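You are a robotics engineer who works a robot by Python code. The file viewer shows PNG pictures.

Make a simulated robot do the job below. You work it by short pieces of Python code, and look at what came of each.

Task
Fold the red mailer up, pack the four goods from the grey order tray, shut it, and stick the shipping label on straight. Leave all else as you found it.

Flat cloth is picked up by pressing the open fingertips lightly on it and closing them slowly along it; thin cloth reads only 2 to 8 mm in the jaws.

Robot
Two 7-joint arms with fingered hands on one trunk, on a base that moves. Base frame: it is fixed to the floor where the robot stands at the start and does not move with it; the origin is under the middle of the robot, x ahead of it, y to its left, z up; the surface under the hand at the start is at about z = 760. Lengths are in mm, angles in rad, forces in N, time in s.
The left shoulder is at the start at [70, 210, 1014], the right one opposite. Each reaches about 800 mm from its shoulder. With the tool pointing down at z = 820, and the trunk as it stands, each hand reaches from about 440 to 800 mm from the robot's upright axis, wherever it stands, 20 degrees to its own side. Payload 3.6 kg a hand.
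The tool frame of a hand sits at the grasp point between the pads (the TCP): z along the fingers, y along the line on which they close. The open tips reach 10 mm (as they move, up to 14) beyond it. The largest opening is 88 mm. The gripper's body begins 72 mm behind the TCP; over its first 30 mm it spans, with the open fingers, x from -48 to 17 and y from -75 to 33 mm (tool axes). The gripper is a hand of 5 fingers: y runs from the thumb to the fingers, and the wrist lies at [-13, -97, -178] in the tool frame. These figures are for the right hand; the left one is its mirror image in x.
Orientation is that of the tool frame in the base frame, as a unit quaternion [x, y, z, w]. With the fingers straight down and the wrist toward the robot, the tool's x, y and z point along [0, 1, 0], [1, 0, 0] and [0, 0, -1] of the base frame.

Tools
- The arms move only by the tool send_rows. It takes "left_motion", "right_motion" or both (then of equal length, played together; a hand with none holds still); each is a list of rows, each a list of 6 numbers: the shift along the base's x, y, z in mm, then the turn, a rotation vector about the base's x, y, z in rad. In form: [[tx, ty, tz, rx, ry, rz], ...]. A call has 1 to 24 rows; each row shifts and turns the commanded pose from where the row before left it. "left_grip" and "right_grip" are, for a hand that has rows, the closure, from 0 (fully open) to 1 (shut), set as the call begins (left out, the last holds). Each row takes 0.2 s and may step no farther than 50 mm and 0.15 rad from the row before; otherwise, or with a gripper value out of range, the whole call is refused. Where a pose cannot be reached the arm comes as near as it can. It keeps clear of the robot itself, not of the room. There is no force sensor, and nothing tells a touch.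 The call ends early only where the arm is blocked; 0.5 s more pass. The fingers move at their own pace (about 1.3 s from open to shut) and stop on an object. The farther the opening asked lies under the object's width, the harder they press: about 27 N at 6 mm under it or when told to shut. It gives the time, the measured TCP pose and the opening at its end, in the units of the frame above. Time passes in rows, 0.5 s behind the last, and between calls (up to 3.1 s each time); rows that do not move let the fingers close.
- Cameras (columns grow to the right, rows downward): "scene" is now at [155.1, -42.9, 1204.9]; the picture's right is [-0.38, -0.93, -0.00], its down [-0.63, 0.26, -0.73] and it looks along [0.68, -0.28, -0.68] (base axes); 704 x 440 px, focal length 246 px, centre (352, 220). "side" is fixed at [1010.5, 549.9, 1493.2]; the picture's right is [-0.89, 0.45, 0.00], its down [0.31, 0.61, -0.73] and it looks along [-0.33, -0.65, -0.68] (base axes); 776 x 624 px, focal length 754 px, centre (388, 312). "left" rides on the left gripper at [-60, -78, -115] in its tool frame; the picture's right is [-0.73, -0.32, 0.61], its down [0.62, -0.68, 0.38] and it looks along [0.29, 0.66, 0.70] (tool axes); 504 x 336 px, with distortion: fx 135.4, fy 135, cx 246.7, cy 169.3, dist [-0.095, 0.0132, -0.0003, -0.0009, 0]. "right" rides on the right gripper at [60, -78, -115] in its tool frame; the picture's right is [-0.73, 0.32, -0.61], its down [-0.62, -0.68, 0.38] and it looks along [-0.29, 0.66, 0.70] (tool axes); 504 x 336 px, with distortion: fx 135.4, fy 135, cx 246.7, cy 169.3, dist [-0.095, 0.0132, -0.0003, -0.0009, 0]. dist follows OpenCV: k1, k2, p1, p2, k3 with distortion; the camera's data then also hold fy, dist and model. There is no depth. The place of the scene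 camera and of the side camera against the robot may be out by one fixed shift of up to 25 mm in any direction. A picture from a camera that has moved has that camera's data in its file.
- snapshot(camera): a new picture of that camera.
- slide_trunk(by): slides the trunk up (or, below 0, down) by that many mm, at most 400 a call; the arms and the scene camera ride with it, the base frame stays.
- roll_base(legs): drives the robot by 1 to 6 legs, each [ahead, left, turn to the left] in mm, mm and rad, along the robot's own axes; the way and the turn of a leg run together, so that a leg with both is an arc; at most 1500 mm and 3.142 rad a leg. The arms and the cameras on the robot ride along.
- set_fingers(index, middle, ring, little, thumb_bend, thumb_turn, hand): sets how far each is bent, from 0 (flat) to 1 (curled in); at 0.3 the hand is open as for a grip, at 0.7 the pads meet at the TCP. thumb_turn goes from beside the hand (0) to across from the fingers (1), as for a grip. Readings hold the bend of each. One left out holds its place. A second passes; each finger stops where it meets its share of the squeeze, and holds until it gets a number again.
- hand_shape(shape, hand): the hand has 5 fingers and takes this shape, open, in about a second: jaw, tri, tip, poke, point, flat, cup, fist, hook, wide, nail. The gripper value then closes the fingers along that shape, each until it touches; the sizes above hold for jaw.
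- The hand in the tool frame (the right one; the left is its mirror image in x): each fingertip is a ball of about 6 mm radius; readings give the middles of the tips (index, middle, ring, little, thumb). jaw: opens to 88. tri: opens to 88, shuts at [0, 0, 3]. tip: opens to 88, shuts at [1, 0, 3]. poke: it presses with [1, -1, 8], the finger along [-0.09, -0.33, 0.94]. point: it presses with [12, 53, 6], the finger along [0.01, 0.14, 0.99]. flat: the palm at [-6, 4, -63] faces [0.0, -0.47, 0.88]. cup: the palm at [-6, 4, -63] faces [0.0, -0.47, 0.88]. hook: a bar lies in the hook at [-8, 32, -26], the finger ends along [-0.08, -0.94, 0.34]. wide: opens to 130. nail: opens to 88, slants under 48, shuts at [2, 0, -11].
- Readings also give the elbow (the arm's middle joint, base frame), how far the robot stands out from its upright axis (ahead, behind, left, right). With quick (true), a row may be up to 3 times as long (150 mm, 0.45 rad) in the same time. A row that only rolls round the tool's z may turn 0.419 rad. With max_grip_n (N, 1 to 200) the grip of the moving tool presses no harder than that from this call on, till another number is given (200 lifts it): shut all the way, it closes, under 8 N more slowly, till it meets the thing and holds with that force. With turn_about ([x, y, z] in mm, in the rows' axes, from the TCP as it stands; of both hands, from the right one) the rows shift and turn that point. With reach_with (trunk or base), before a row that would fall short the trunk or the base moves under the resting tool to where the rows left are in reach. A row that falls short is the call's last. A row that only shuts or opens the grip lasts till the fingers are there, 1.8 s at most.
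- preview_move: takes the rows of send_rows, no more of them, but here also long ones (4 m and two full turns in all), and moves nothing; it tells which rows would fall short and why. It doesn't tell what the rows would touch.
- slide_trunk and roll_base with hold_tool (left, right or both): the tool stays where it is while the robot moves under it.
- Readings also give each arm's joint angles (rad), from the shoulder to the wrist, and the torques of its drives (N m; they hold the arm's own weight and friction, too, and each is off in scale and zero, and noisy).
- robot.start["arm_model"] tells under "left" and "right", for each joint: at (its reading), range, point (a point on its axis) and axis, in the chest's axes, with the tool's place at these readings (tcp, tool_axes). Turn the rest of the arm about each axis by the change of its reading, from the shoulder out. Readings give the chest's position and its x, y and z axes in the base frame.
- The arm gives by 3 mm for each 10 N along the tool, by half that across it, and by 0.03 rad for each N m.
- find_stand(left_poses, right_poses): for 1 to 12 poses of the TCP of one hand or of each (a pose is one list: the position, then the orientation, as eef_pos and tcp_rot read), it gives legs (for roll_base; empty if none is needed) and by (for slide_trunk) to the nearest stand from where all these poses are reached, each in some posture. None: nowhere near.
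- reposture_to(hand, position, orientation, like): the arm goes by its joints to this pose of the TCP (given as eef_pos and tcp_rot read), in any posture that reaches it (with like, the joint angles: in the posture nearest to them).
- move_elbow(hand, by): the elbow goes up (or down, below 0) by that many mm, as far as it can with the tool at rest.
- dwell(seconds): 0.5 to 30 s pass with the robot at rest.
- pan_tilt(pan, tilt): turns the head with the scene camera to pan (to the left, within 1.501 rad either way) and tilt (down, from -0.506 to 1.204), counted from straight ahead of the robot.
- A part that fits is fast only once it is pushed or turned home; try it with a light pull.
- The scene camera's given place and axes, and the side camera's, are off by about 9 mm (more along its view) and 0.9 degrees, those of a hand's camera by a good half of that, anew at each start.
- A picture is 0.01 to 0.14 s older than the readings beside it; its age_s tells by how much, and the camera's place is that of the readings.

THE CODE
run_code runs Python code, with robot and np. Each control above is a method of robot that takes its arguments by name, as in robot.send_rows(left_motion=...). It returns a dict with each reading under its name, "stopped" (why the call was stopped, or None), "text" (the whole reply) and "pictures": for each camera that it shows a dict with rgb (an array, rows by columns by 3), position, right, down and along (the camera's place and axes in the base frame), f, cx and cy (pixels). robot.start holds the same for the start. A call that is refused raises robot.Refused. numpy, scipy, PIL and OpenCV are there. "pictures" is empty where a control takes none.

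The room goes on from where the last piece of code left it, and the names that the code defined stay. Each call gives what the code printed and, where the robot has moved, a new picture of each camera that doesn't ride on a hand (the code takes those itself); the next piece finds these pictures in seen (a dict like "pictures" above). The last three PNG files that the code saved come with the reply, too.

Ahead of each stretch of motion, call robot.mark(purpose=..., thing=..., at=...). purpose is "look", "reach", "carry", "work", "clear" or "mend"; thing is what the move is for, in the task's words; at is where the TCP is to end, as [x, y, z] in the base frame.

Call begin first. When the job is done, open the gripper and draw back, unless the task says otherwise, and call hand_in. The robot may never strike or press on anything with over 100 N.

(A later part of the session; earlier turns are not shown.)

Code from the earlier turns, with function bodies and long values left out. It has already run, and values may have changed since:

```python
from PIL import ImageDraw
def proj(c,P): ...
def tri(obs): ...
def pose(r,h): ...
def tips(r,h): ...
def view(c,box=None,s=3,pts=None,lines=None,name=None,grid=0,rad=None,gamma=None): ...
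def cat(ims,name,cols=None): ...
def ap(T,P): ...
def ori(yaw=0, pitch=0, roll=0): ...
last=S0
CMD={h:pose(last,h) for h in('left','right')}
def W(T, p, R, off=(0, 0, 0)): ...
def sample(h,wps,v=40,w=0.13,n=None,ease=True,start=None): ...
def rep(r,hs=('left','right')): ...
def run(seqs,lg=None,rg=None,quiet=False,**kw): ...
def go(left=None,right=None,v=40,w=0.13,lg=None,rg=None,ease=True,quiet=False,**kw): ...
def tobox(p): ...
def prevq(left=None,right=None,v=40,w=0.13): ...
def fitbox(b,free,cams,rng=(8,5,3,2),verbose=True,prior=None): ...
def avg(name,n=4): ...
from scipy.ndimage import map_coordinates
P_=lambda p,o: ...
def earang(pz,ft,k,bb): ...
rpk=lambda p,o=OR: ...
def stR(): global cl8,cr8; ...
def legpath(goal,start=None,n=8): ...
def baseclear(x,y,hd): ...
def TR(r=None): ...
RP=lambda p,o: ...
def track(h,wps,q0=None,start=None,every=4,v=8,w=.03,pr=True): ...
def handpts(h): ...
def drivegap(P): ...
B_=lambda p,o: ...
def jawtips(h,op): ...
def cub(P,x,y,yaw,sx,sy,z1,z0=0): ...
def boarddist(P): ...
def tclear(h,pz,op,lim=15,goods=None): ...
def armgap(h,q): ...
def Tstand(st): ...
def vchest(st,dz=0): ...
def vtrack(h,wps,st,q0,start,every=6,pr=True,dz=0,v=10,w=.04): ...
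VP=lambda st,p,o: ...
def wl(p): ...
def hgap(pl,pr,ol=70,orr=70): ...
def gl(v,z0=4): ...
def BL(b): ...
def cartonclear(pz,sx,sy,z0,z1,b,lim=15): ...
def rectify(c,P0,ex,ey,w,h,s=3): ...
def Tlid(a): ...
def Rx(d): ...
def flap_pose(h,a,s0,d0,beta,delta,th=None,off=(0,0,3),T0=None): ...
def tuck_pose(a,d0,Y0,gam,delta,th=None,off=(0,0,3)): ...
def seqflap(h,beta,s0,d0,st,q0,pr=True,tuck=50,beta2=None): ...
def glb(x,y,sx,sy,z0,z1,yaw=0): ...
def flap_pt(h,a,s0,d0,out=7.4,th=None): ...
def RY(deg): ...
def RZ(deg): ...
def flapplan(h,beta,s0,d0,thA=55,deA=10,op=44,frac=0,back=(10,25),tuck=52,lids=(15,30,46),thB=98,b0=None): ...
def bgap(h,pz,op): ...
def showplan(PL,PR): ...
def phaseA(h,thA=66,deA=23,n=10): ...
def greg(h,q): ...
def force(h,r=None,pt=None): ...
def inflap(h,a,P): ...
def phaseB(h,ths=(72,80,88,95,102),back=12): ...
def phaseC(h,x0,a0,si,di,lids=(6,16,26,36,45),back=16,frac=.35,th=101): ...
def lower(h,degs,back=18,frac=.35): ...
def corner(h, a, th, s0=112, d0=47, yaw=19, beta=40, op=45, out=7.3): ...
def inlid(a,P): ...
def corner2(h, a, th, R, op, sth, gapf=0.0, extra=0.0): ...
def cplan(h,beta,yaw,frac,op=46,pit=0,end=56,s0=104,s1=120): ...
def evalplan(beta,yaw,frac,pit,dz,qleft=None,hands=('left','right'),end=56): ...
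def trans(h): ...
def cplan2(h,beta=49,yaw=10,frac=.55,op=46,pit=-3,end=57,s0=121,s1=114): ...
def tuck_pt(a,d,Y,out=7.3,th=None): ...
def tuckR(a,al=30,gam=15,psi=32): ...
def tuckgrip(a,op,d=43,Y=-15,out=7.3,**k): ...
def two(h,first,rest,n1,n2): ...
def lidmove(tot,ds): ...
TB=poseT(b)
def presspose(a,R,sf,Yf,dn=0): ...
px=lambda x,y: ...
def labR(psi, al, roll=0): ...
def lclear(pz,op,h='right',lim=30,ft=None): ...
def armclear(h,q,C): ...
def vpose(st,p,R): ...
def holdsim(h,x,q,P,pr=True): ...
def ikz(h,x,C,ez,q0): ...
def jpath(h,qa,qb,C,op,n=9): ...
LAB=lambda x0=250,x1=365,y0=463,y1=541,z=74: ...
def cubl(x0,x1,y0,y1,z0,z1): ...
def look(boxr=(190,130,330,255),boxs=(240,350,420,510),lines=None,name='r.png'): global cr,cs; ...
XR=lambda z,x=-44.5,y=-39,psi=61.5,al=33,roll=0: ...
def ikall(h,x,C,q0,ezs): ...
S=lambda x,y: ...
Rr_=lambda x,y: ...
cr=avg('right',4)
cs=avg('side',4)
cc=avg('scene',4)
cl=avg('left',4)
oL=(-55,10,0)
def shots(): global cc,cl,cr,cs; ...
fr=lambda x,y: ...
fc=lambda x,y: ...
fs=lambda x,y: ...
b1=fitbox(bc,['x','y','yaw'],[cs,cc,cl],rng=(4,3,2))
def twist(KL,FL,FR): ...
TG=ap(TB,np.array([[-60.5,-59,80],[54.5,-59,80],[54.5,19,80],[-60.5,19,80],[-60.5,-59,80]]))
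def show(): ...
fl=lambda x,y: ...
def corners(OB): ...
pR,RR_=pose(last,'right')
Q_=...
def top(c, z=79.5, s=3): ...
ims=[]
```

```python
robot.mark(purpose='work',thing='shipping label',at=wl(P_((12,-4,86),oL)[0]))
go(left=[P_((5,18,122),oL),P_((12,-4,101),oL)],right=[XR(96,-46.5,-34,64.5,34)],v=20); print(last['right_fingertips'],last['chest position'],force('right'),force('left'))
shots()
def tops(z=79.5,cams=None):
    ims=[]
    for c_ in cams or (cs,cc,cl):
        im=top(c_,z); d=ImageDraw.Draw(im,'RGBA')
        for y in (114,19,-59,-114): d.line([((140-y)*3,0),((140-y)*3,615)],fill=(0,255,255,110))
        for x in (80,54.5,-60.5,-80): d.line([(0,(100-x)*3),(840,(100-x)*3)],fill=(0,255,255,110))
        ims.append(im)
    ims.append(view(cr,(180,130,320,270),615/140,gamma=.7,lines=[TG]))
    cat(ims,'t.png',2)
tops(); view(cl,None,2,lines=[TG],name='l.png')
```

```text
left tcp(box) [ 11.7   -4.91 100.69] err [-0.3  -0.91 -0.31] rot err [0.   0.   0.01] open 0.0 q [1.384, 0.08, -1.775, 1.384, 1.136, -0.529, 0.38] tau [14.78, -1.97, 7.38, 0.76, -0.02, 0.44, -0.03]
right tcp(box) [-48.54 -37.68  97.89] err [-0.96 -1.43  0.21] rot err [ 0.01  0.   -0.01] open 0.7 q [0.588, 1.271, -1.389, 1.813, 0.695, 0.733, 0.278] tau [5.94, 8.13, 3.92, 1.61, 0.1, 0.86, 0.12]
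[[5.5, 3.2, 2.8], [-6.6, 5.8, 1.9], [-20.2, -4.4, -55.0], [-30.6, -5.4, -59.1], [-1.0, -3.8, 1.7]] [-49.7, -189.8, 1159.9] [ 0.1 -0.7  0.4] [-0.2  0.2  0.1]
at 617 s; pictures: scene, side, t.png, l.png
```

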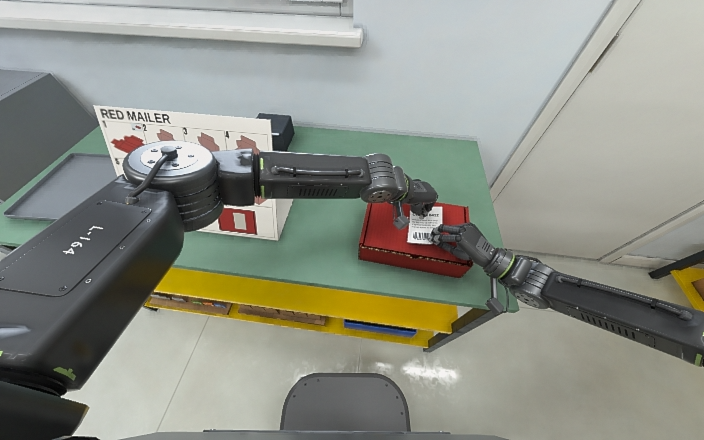

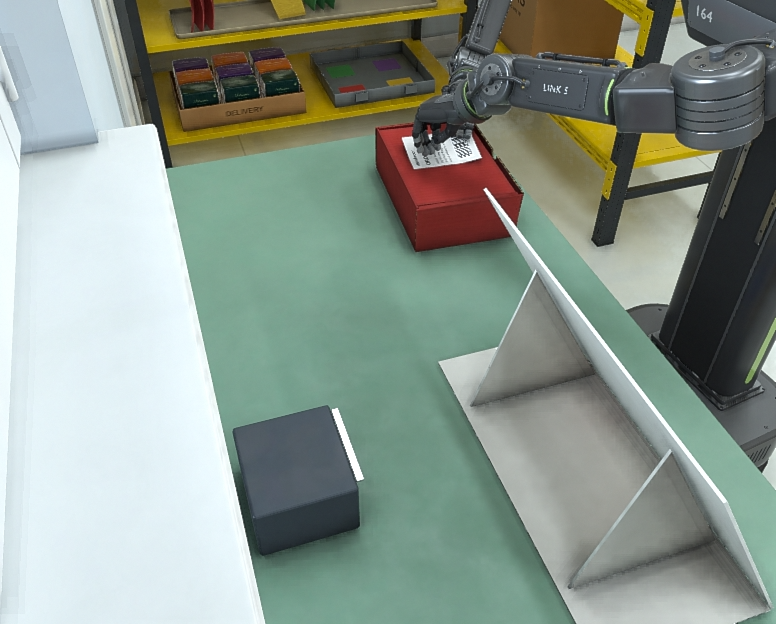

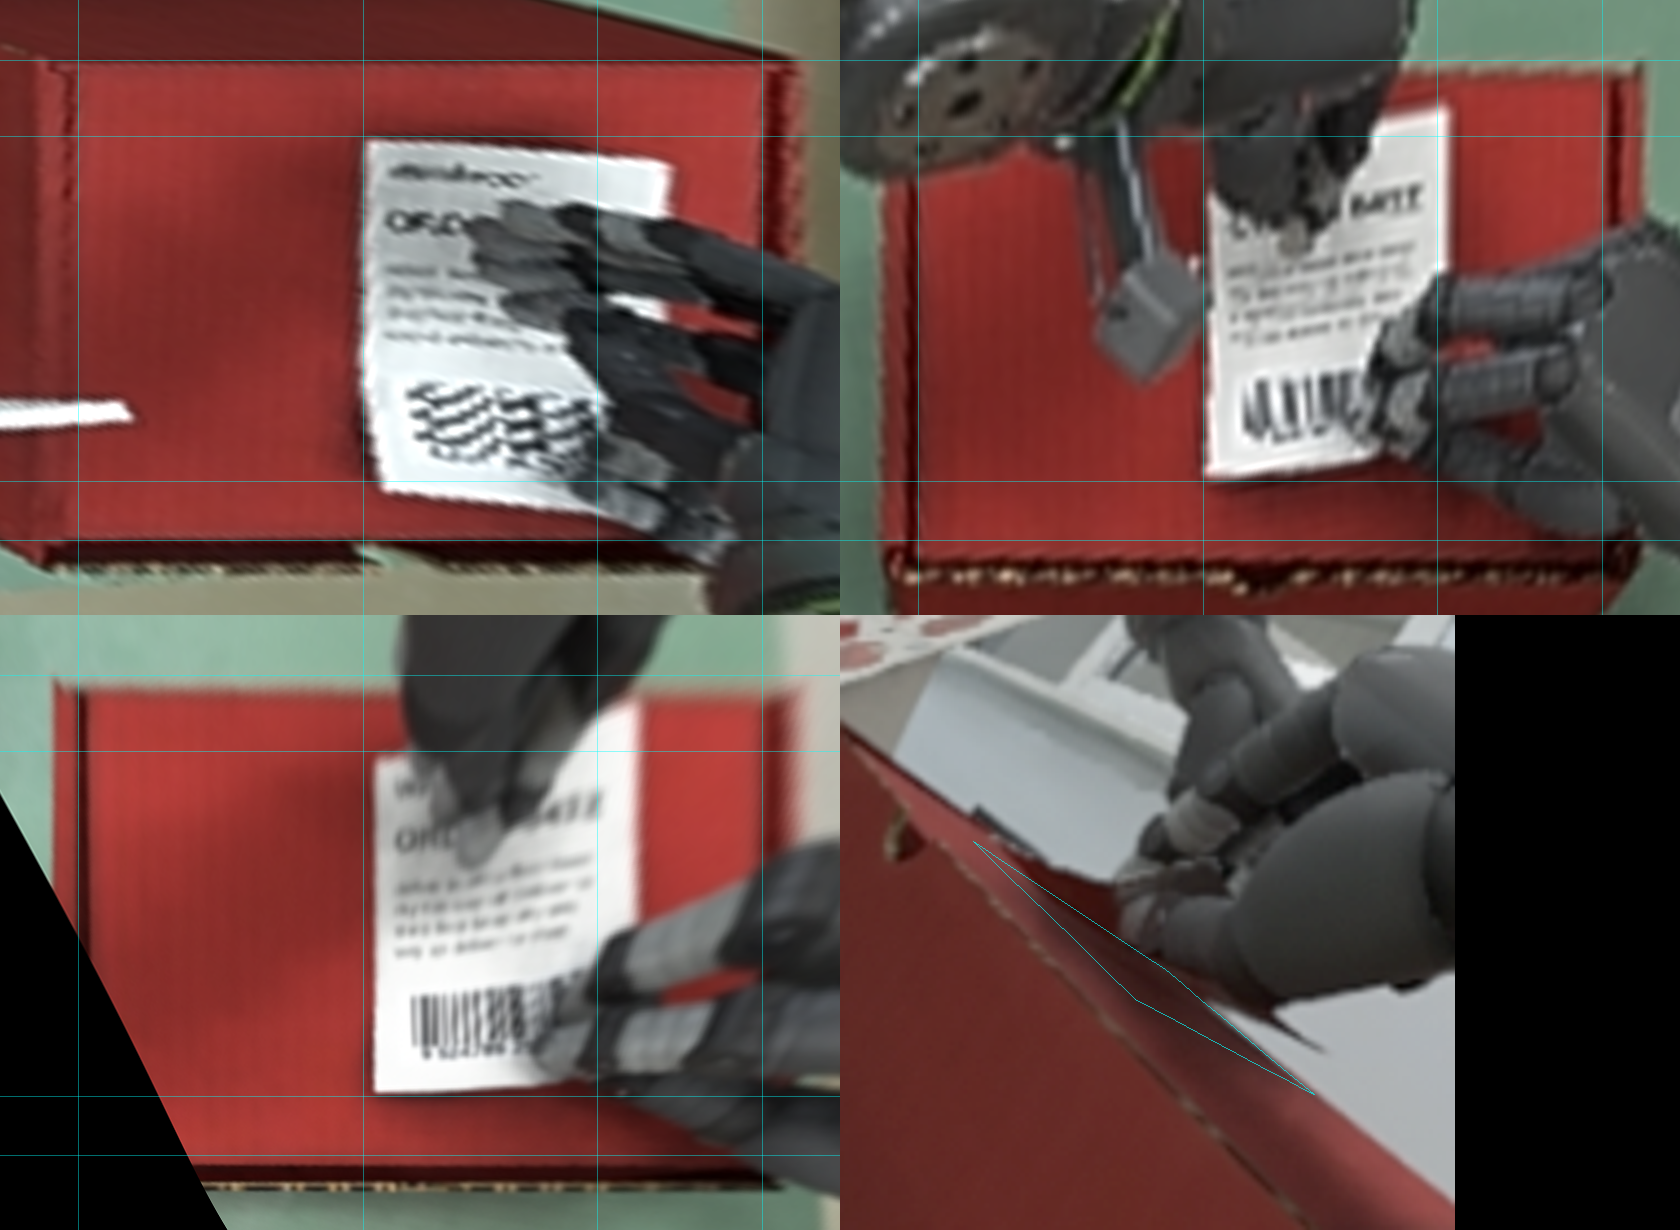

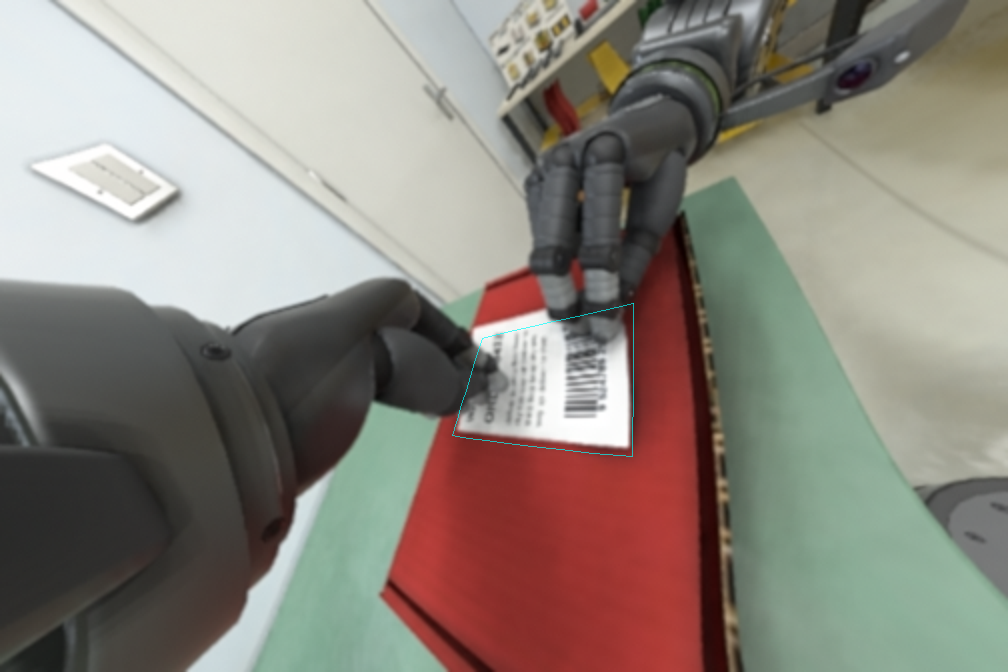

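```python
go(left=[P_((12,-4,85),oL)],v=4); print(force('left'),force('right'),last['left_fingertips']); print(np.round(tobox(tips(last,'left')),1))
shots(); tops()
```

```text
left tcp(box) [11.61 -3.18 87.69] err [-0.39  0.82  2.69] rot err [-0.   -0.    0.01] open 0.0 q [1.356, 0.073, -1.782, 1.36, 1.122, -0.51, 0.37] tau [11.7, -1.07, 4.19, 0.16, 0.1, -0.35, -0.16]
[-0.8  0.1  7.5] [ 1.2 -0.2 -0.3] [[-5.3, 0.5, 2.7], [9.0, 1.0, 2.8], [23.7, 2.5, 0.6], [35.5, 2.9, -10.1], [-0.3, 7.1, -2.2]]
[[ 7.9 -7.  85.1]
 [19.8  0.8 85.1]
 [32.4  8.4 87.6]
 [41.2 16.4 98.2]
 [15.2 -8.7 91.1]]
at 618 s; pictures: scene, side, t.png
```

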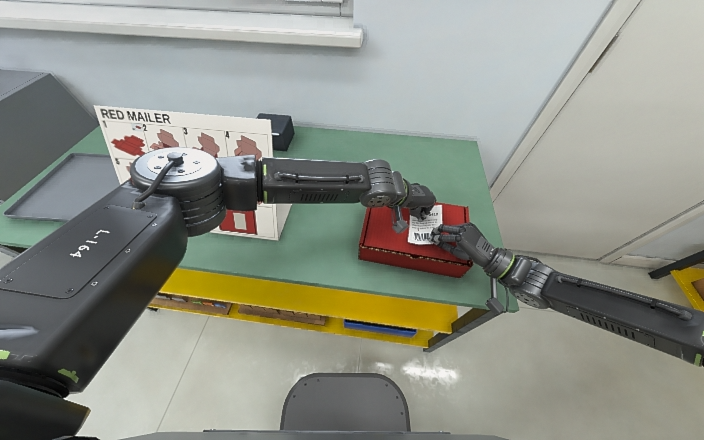

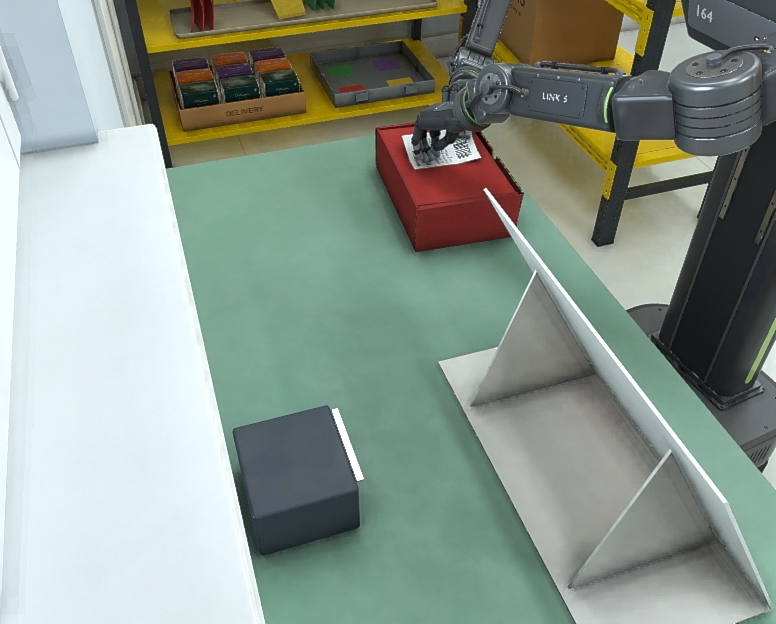

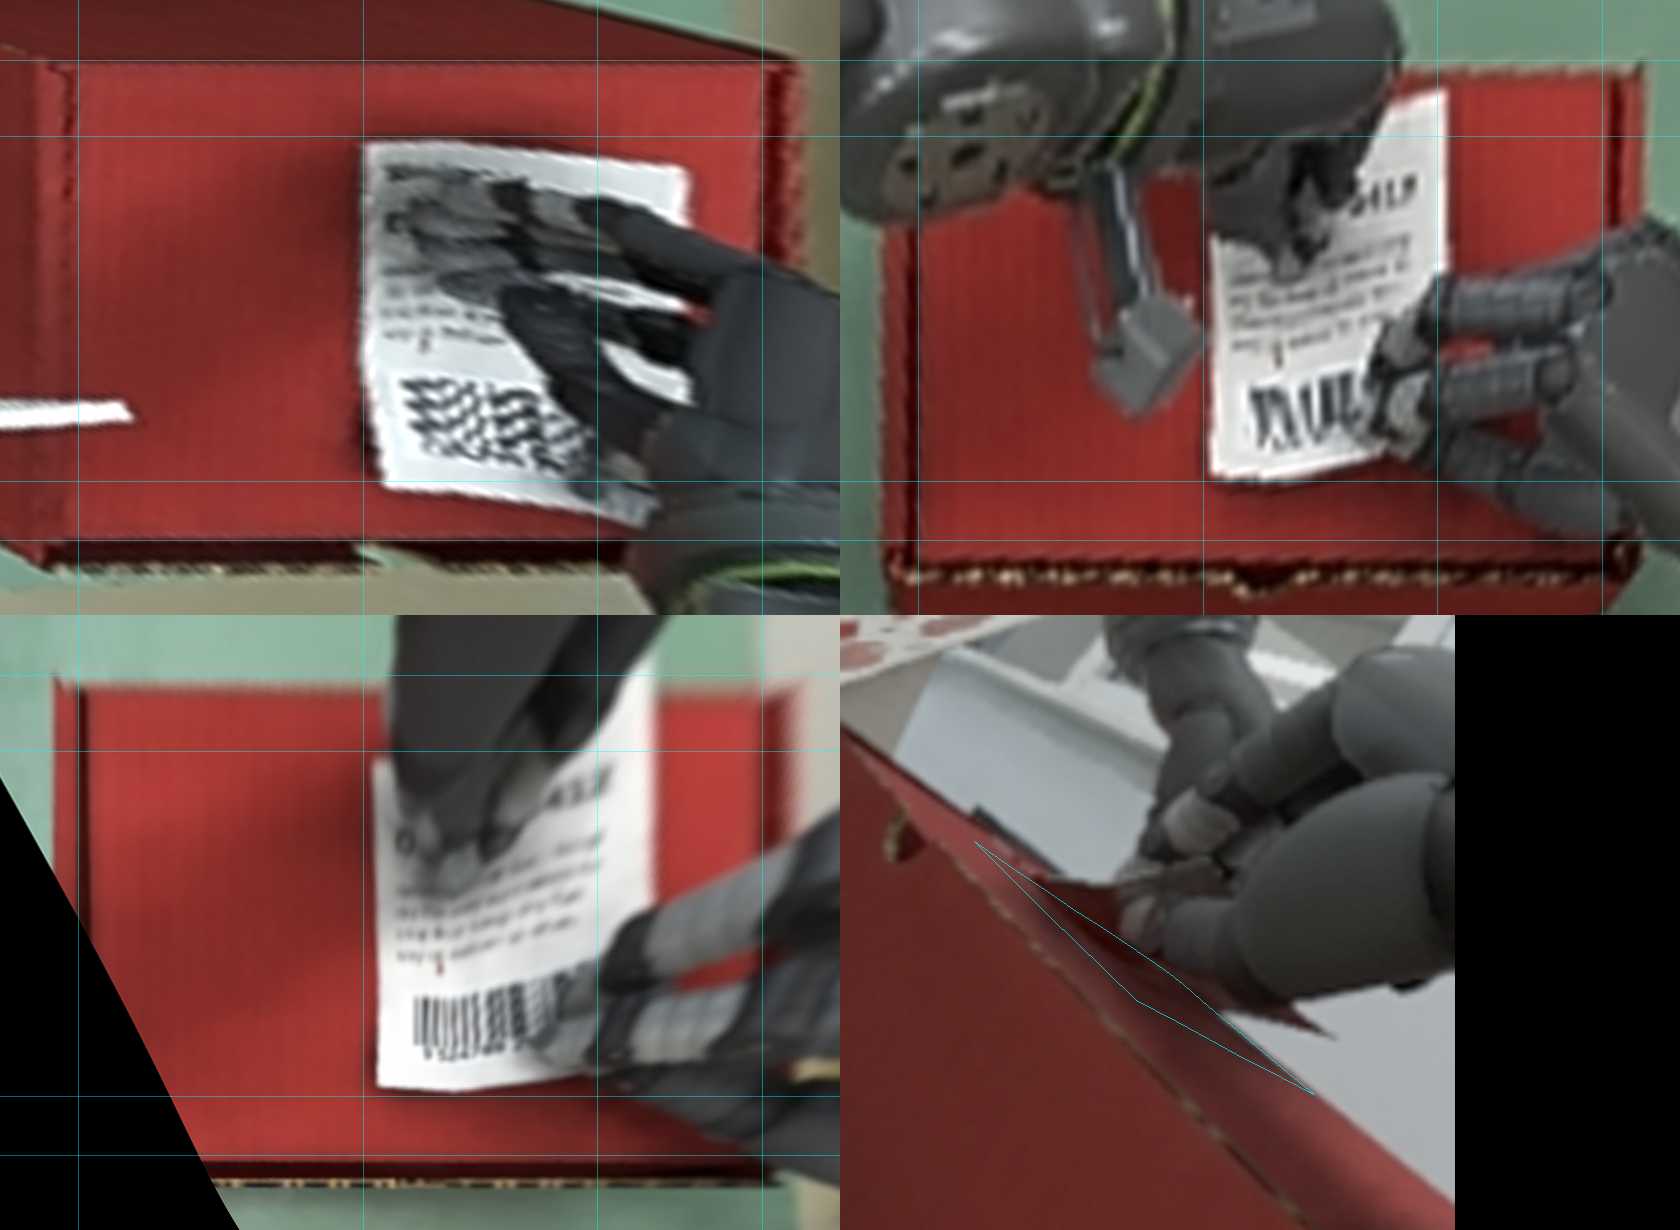

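```python
rpath=[XR(101,-47.5,-36,64.5,34),XR(104,-58,-58,64.5,34),XR(112,-68,-80,64.5,34)]
rest=XR(165,-85,-190,55,34)
print(track('right',rpath+[rest],every=6),prevq(right=rpath+[rest]))
sq=sample('right',rpath[:1],v=5,ease=False)+sample('right',rpath[1:],v=11,ease=False,start=rpath[0])+sample('right',[rest],v=32,ease=False,start=rpath[-1])
sq=sq[:-1]+sample('right',[rest],v=20,n=2,ease=False,start=sq[-2])
for x_ in sq: print(np.round(tobox(x_[0])),lclear(x_,9,lim=30))
robot.mark(purpose='clear',thing='shipping label',at=wl(rest[0]))
run({'right':sq},rg=0.88); print(force('left'),force('right'),last['right_fingertips'])
shots(); tops()
```

```text
0 [ 440. -208.  103.] ep  0 mg 0.68 [ 0.6   1.28 -1.39  1.82  0.68  0.73  0.3 ]
6 [ 414. -245.  113.] ep  0 mg 0.58 [ 0.57  1.41 -1.41  1.85  0.66  0.84  0.33]
12 [ 399. -284.  133.] ep  0 mg 0.51 [ 0.55  1.54 -1.42  1.89  0.72  0.91  0.32]
18 [ 385. -324.  153.] ep  0 mg 0.43 [ 0.53  1.66 -1.43  1.91  0.77  0.99  0.32]
22 [ 375. -350.  167.] ep  0 mg 0.37 [ 0.53  1.73 -1.45  1.91  0.8   1.05  0.34]
(array([ 0.53,  1.73, -1.45,  1.91,  0.8 ,  1.05,  0.34]), np.float64(0.0), np.float64(0.37)) 6 rows: every row is in reach
[-48. -37. 100.] box:thumb 1
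[-49. -38. 103.] box:thumb 3
[-53. -47. 104.] box:thumb 4
[-57. -56. 105.] box:thumb 6
[-61. -65. 107.] box:thumb 8
[-65. -74. 111.] box:thumb 11
[-69. -82. 114.] box:thumb 14
[ -73. -110.  127.] box:thumb 28
[ -78. -137.  140.] 
[ -82. -165.  153.] 
[ -84. -178.  160.] 
[ -86. -192.  167.] 
right tcp(box) [ -87.67 -193.02  165.49] err [-1.24 -0.98 -1.19] rot err [0. 0. 0.] open 11.9 q [0.49, 1.738, -1.422, 1.906, 0.799, 1.056, 0.335] tau [2.57, 11.7, 2.97, 0.05, 0.26, 0.89, 0.1]
[ 0.5 -1.7  5.3] [ 0.9  1.1 -0. ] [[7.1, 10.6, 3.1], [-6.0, 10.8, 3.2], [-20.7, -6.2, -47.1], [-29.2, -7.2, -51.8], [0.4, -11.9, 2.7]]
at 621 s; pictures: scene, side, t.png
```

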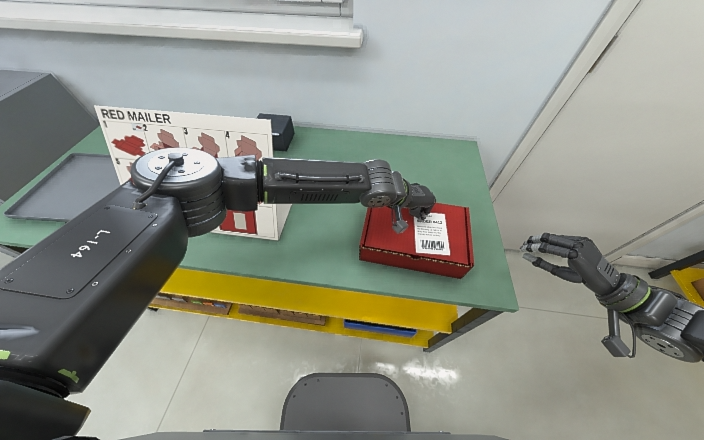

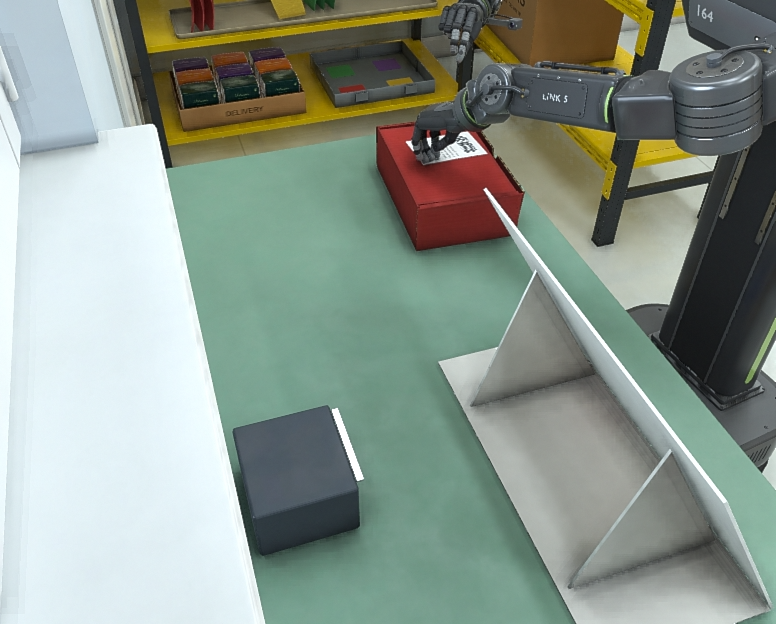

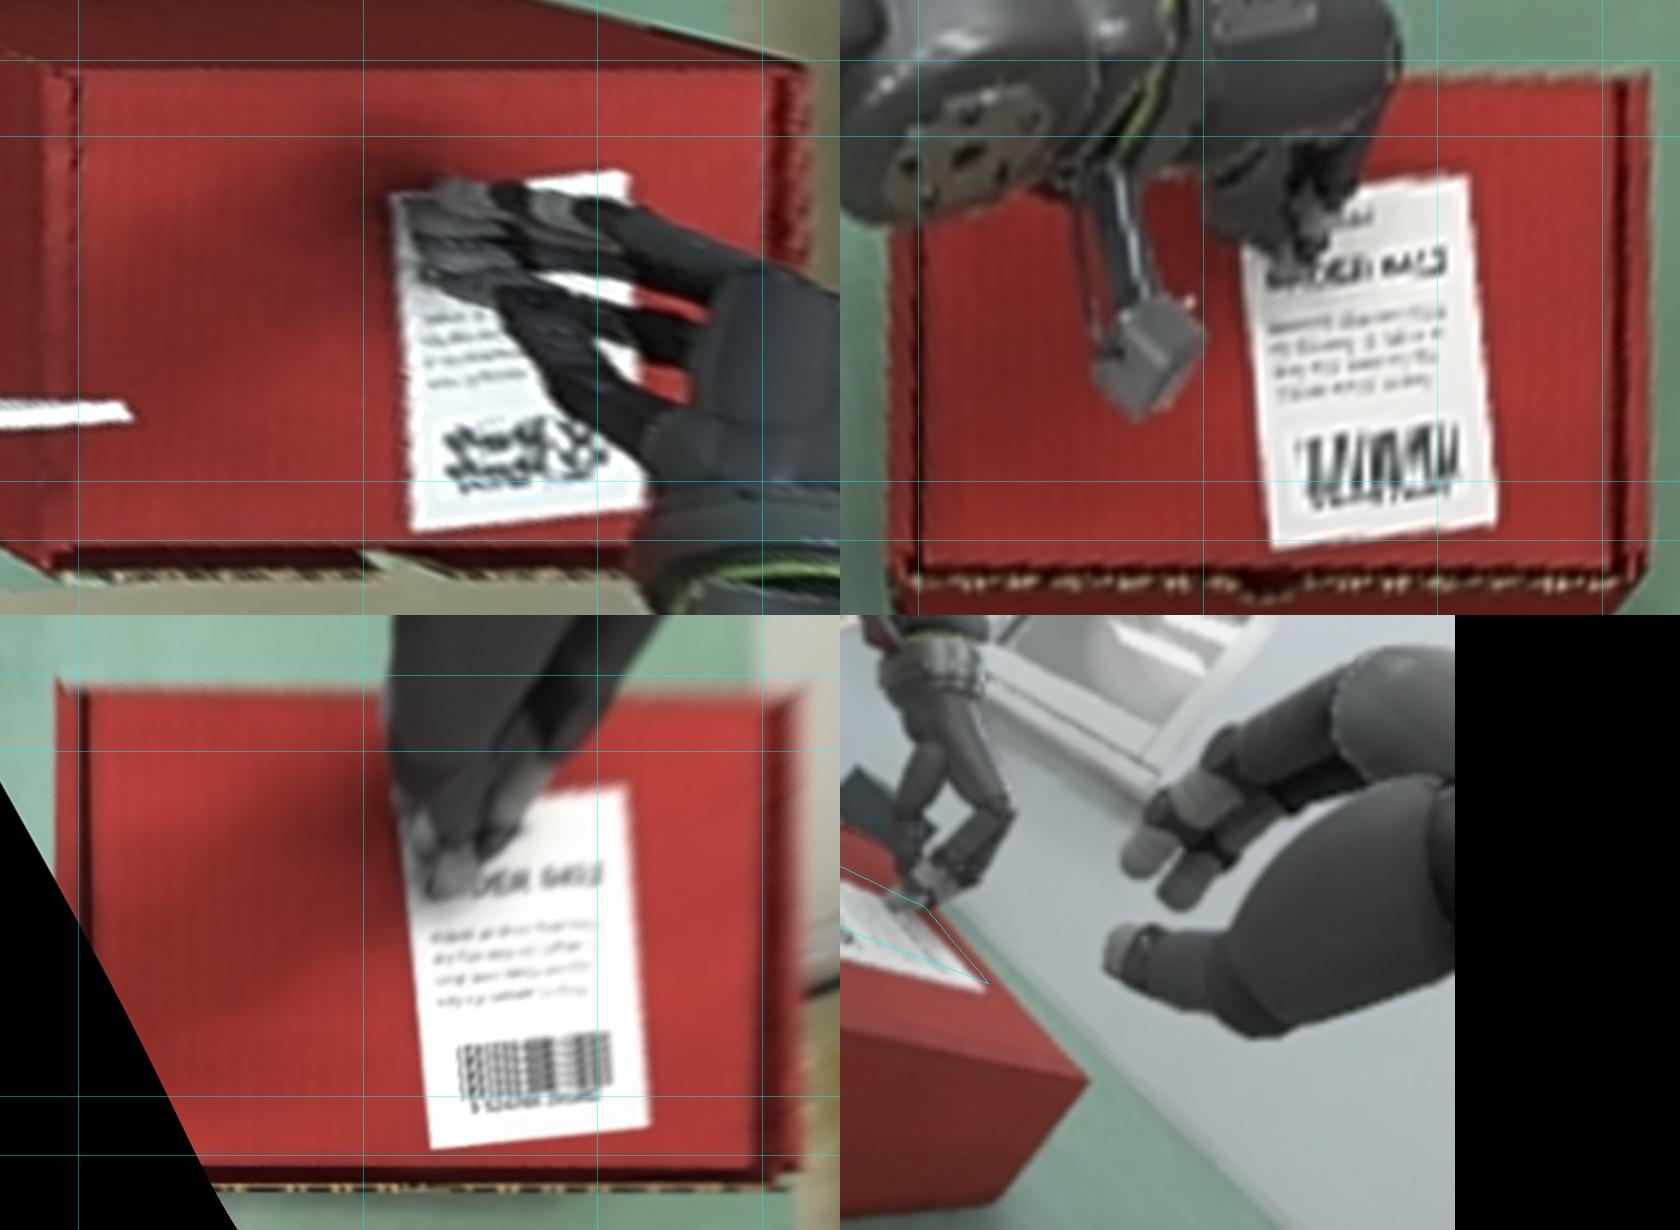

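```python
def labfit(c,z=79.5,s=4,pr=True):
    im=np.asarray(top(c,z,s)).astype(float); g=im[...,1:].mean(2); white=((g>150)&(im[...,0]-im[...,1]<40)&(im[...,1]-im[...,0]<25)).astype(np.uint8)
    return im,white
cl=avg('left',6); cc=avg('scene',6); cs=avg('side',6); cr=avg('right',6)
cat([view(cl,(215,140,345,250),7.5,gamma=1.5,grid=20),view(cc,(395,190,475,280),9,grid=20)],'a.png')
cat([view(cs,(390,110,510,190),8,grid=20),view(cr,(130,170,250,280),6,grid=20)],'b.png')
rep(last); print(np.round(tobox(tips(last,'left')),1))
```

```text
left tcp(box) [11.66 -3.38 87.19] err [-0.34  0.62  2.19] rot err [-0.   -0.    0.01] open 0.0 q [1.356, 0.073, -1.782, 1.356, 1.124, -0.508, 0.367] tau [12.48, -0.47, 4.45, 0.34, 0.04, -0.41, -0.06]
right tcp(box) [ -87.67 -193.02  165.49] err [-1.24 -0.98 -1.19] rot err [0. 0. 0.] open 11.9 q [0.49, 1.738, -1.422, 1.906, 0.799, 1.056, 0.335] tau [2.57, 11.7, 2.97, 0.05, 0.26, 0.89, 0.1]
[[ 7.9 -7.2 84.6]
 [19.   1.3 85.5]
 [32.5  8.2 87.1]
 [41.2 16.2 97.8]
 [15.2 -8.9 90.6]]
at 621 s; pictures: a.png, b.png
```

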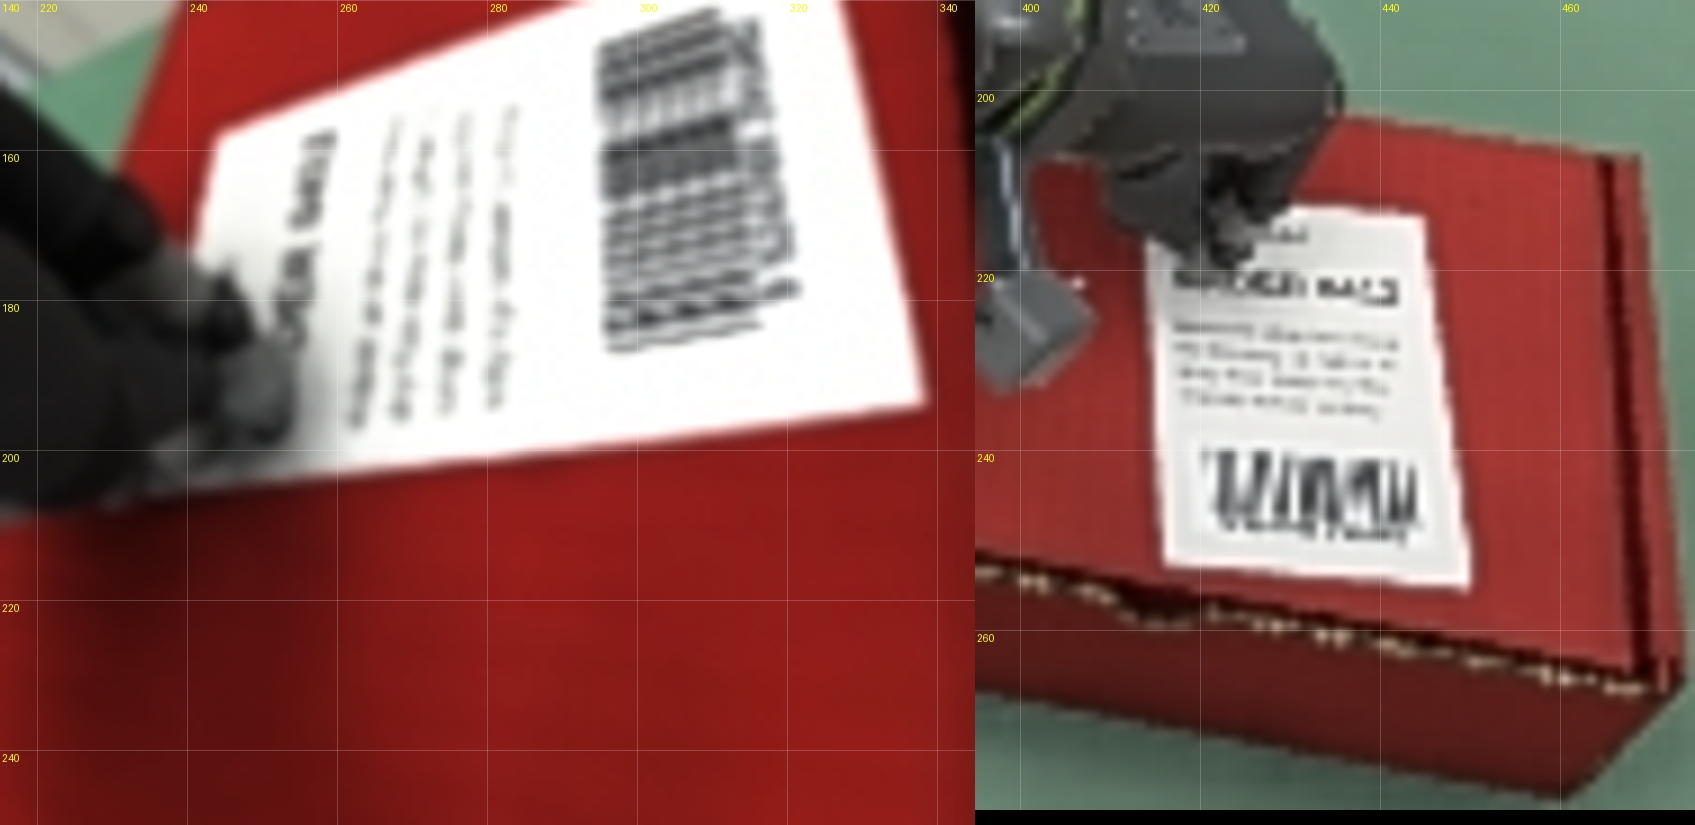

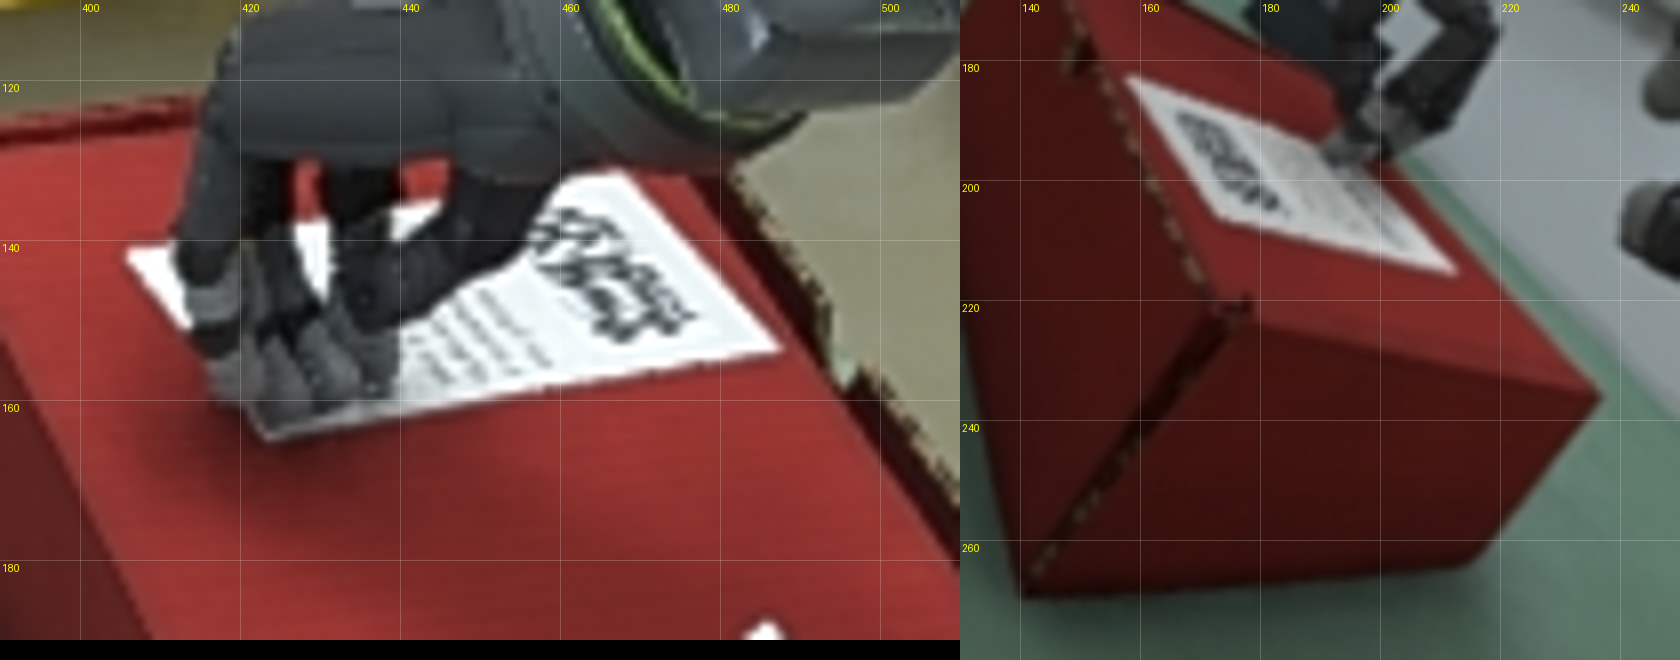

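```python
def edgepts(c,p0,p1,z,kind,rng=7,n=40,zs=0):
    # sub-pixel edge along the box-frame segment p0-p1; kind: 'lab' white inside (to the left of p0->p1), 'lid' red inside
    p0,p1=np.array(p0,float),np.array(p1,float); t=(p1-p0)/np.linalg.norm(p1-p0); nn=np.array([-t[1],t[0]]); ss=np.arange(-rng,rng+.01,.1); out=[]
    rgb=np.asarray(c['rgb']).astype(float)
    for s in np.linspace(0,1,n):
        q=p0+(p1-p0)*s+ss[:,None]*nn; uv=proj(c,ap(TB,np.c_[q,z+zs*q[:,0]])); v=np.array([map_coordinates(rgb[...,k],[uv[:,1]-.5,uv[:,0]-.5],order=1) for k in range(3)]).T
        o_,i_=v[:10].mean(0),v[-10:].mean(0)
        if kind=='lab':
            if not(i_[1]>140 and o_[0]-o_[1]>45): continue
            f=v[:,1]
        else:
            if not(i_[0]-i_[1]>60 and o_[1]>o_[0]+10): continue
            f=v[:,0]-v[:,1]
        m=(f[:10].mean()+f[-10:].mean())/2; j=np.argmax(f>m); out.append(q[j])
    return np.array(out)
def lineang(Pn,axis):
    if len(Pn)<8: return None
    a,c=(0,1) if axis=='x' else (1,0); k=np.polyfit(Pn[:,a],Pn[:,c],1); r=Pn[:,c]-np.polyval(k,Pn[:,a]); m=np.abs(r)<max(2*r.std(),.3); k=np.polyfit(Pn[m,a],Pn[m,c],1)
    return f"{np.degrees(np.arctan(k[0]))*(1 if axis=='x' else -1):5.1f}deg mid({Pn[m,0].mean():.1f},{Pn[m,1].mean():.1f}) n{m.sum()} sd{r[m].std():.2f}"
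def labmeas(cx,cy,yaw,cams,z=79.3,zs=.02):
    R2=RZ(yaw)[:2,:2]; K=lambda x,y: np.array([cx,cy])+R2@[x,y]
    for n_,c in cams:
        print(n_)
        for nm,a,b_,ax in [('left',K(50,39),K(-50,39),'x'),('right',K(-50,-39),K(50,-39),'x'),('far',K(57.5,-33),K(57.5,33),'y'),('near',K(-57.5,33),K(-57.5,-33),'y')]:
            print('  ',nm,lineang(edgepts(c,a,b_,z,'lab',zs=zs),ax))
        print('   lid back',lineang(edgepts(c,(76,-110),(76,110),z,'lid',rng=9,n=80,zs=zs),'y'))
labmeas(-18,-36,5.5,[('left',cl),('scene',cc),('side',cs),('right',cr)])
b2=fitbox(b1,['x','y','yaw'],[cs,cc,cl,cr],rng=(4,3,2))
```

```text
left
   left   5.7deg mid(-34.4,0.3) n30 sd0.08
   right   5.4deg mid(-14.4,-73.0) n40 sd0.09
   far   6.4deg mid(40.7,-55.0) n11 sd0.13
   near   6.0deg mid(-73.7,-43.9) n37 sd0.07
   lid back  -0.3deg mid(73.1,19.3) n47 sd0.14
scene
   left   6.0deg mid(-29.4,1.7) n34 sd0.27
   right   5.9deg mid(-13.3,-74.0) n39 sd0.25
   far   4.0deg mid(39.5,-50.0) n17 sd0.35
   near   6.2deg mid(-77.5,-41.7) n40 sd0.31
   lid back   0.2deg mid(73.4,-78.0) n24 sd0.18
side
   left   4.9deg mid(-35.0,3.2) n29 sd0.33
   right None
   far None
   near   6.4deg mid(-73.6,-45.6) n33 sd0.14
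   lid back None
right
   left   8.7deg mid(-35.9,-0.4) n17 sd0.40
   right   5.9deg mid(-14.8,-77.0) n39 sd0.27
   far   3.7deg mid(40.9,-49.0) n18 sd0.38
   near   6.5deg mid(-75.8,-45.1) n35 sd0.24
   lid back None
n [58, 82, 76, 73] med 0.43 {'x': (-36.4, 0.4), 'y': (5.9, 0.3), 'yaw': (-4.2, 0.2)}
at 621 s; pictures: none, as the robot has not moved
```

```python
lm=P_((12+14,-4+8.5,85.3),(-55-5.9,10,0))
robot.mark(purpose='mend',thing='shipping label',at=wl(lm[0]))
go(left=[lm],v=3.5,w=.025); print(force('left')); print(np.round(tobox(tips(last,'left')),1))
shots(); tops()
```

```text
left tcp(box) [24.76  2.58 89.09] err [-1.24 -1.92  3.79] rot err [-0.   -0.01  0.  ] open 0.0 q [1.351, 0.063, -1.765, 1.244, 1.464, -0.48, -0.061] tau [12.89, 0.04, 4.69, -0.85, -0.23, -0.25, -0.17]
[-2.2 -1.4  6.3]
[[20.6 -0.9 86.5]
 [32.6  6.5 87.4]
 [46.7 11.9 89.1]
 [56.2 19.  99.8]
 [27.7 -3.3 92.5]]
at 623 s; pictures: scene, side, t.png
```

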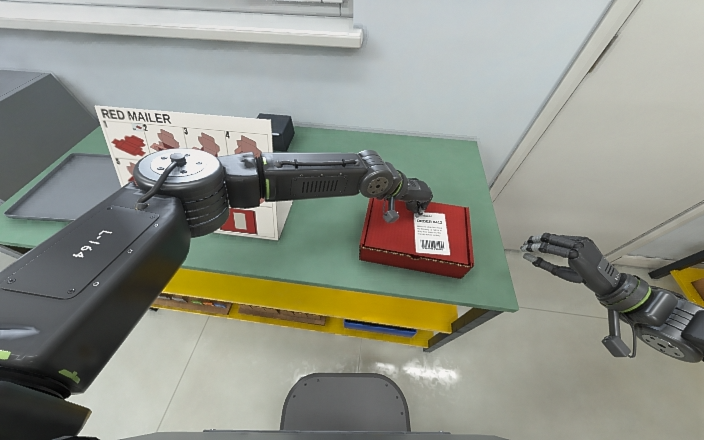

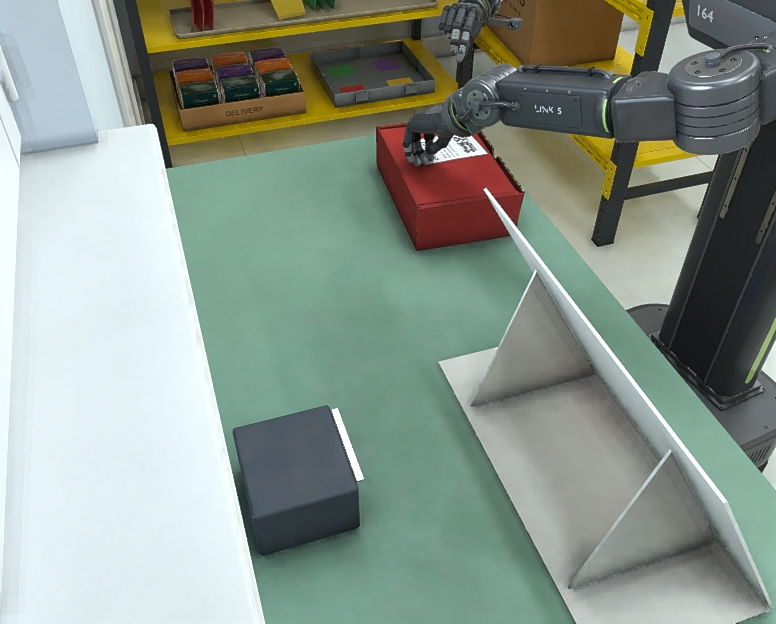

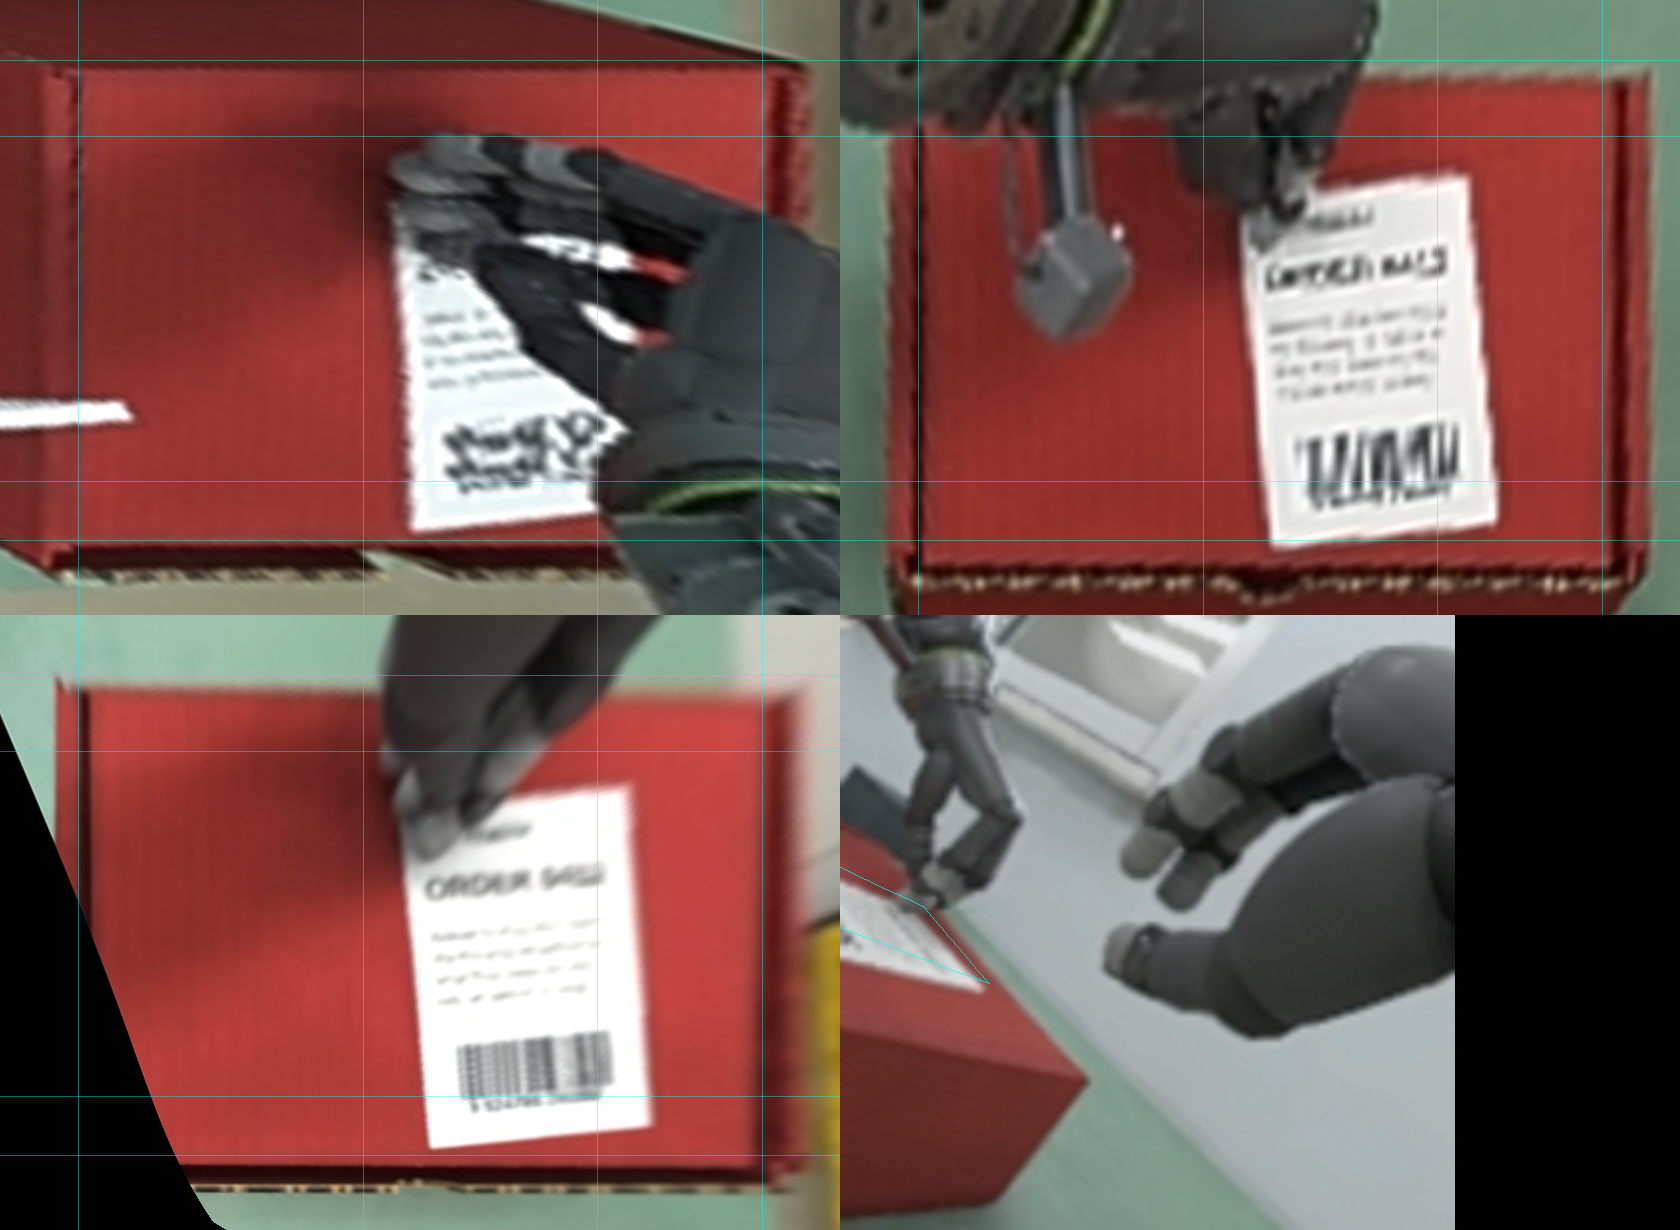

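```python
oM=(-60,10,0)
LM=lambda x,y,z,o=oM: W(TB,(x,y,z),ori(*o),(9,1,2.8))   # centre of the left middle fingertip
mp=[LM(30,4,97),LM(-50,-82,99),LM(-58,-90,90)]
print(track('left',mp+[LM(-58,-72,83)],every=5),hgap(mp[-1],CMD['right'],0,12),prevq(left=mp))
robot.mark(purpose='mend',thing='shipping label',at=wl(LM(-58,-73,83)[0]))
sq=sample('left',mp[:1],v=8,ease=False)+sample('left',mp[1:2],v=24,ease=False,start=mp[0])+sample('left',mp[2:],v=9,ease=False,start=mp[1])+sample('left',[LM(-58,-90,83.3)],v=3.5,ease=False,start=mp[2])
run({'left':sq}); print(force('left')); print(np.round(tobox(tips(last,'left')),1))
shots(); tops()
```

```text
0 [ 520. -180.   93.] ep  0 mg 0.46 [ 1.36  0.06 -1.76  1.25  1.46 -0.49 -0.04]
5 [ 492. -200.  100.] ep  0 mg 0.44 [ 1.39  0.04 -1.8   1.34  1.28 -0.5   0.22]
10 [ 460. -223.  101.] ep  0 mg 0.39 [ 1.38 -0.01 -1.79  1.41  1.1  -0.54  0.42]
15 [ 428. -247.  101.] ep  0 mg 0.34 [ 1.35 -0.06 -1.78  1.45  0.96 -0.61  0.57]
20 [ 417. -239.   86.] ep  0 mg 0.36 [ 1.31 -0.04 -1.79  1.49  0.88 -0.61  0.62]
(array([ 1.31, -0.04, -1.79,  1.49,  0.88, -0.61,  0.62]), np.float64(0.0), np.float64(0.32)) 69 5 rows: every row is in reach
left tcp(box) [-65.73 -92.86  86.49] err [0.8  0.36 0.61] rot err [ 0. -0.  0.] open 0.0 q [1.169, -0.073, -1.635, 1.45, 0.826, -0.724, 0.478] tau [12.52, -4.1, 6.96, 2.06, -0.14, 0.49, -0.07]
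[-0.9  1.1  1. ]
[[-69.8 -96.3  83.9]
 [-56.9 -89.8  83.6]
 [-43.9 -83.2  86.4]
 [-34.5 -76.1  97.1]
 [-62.7 -98.7  89.9]]
at 625 s; pictures: scene, side, t.png
```

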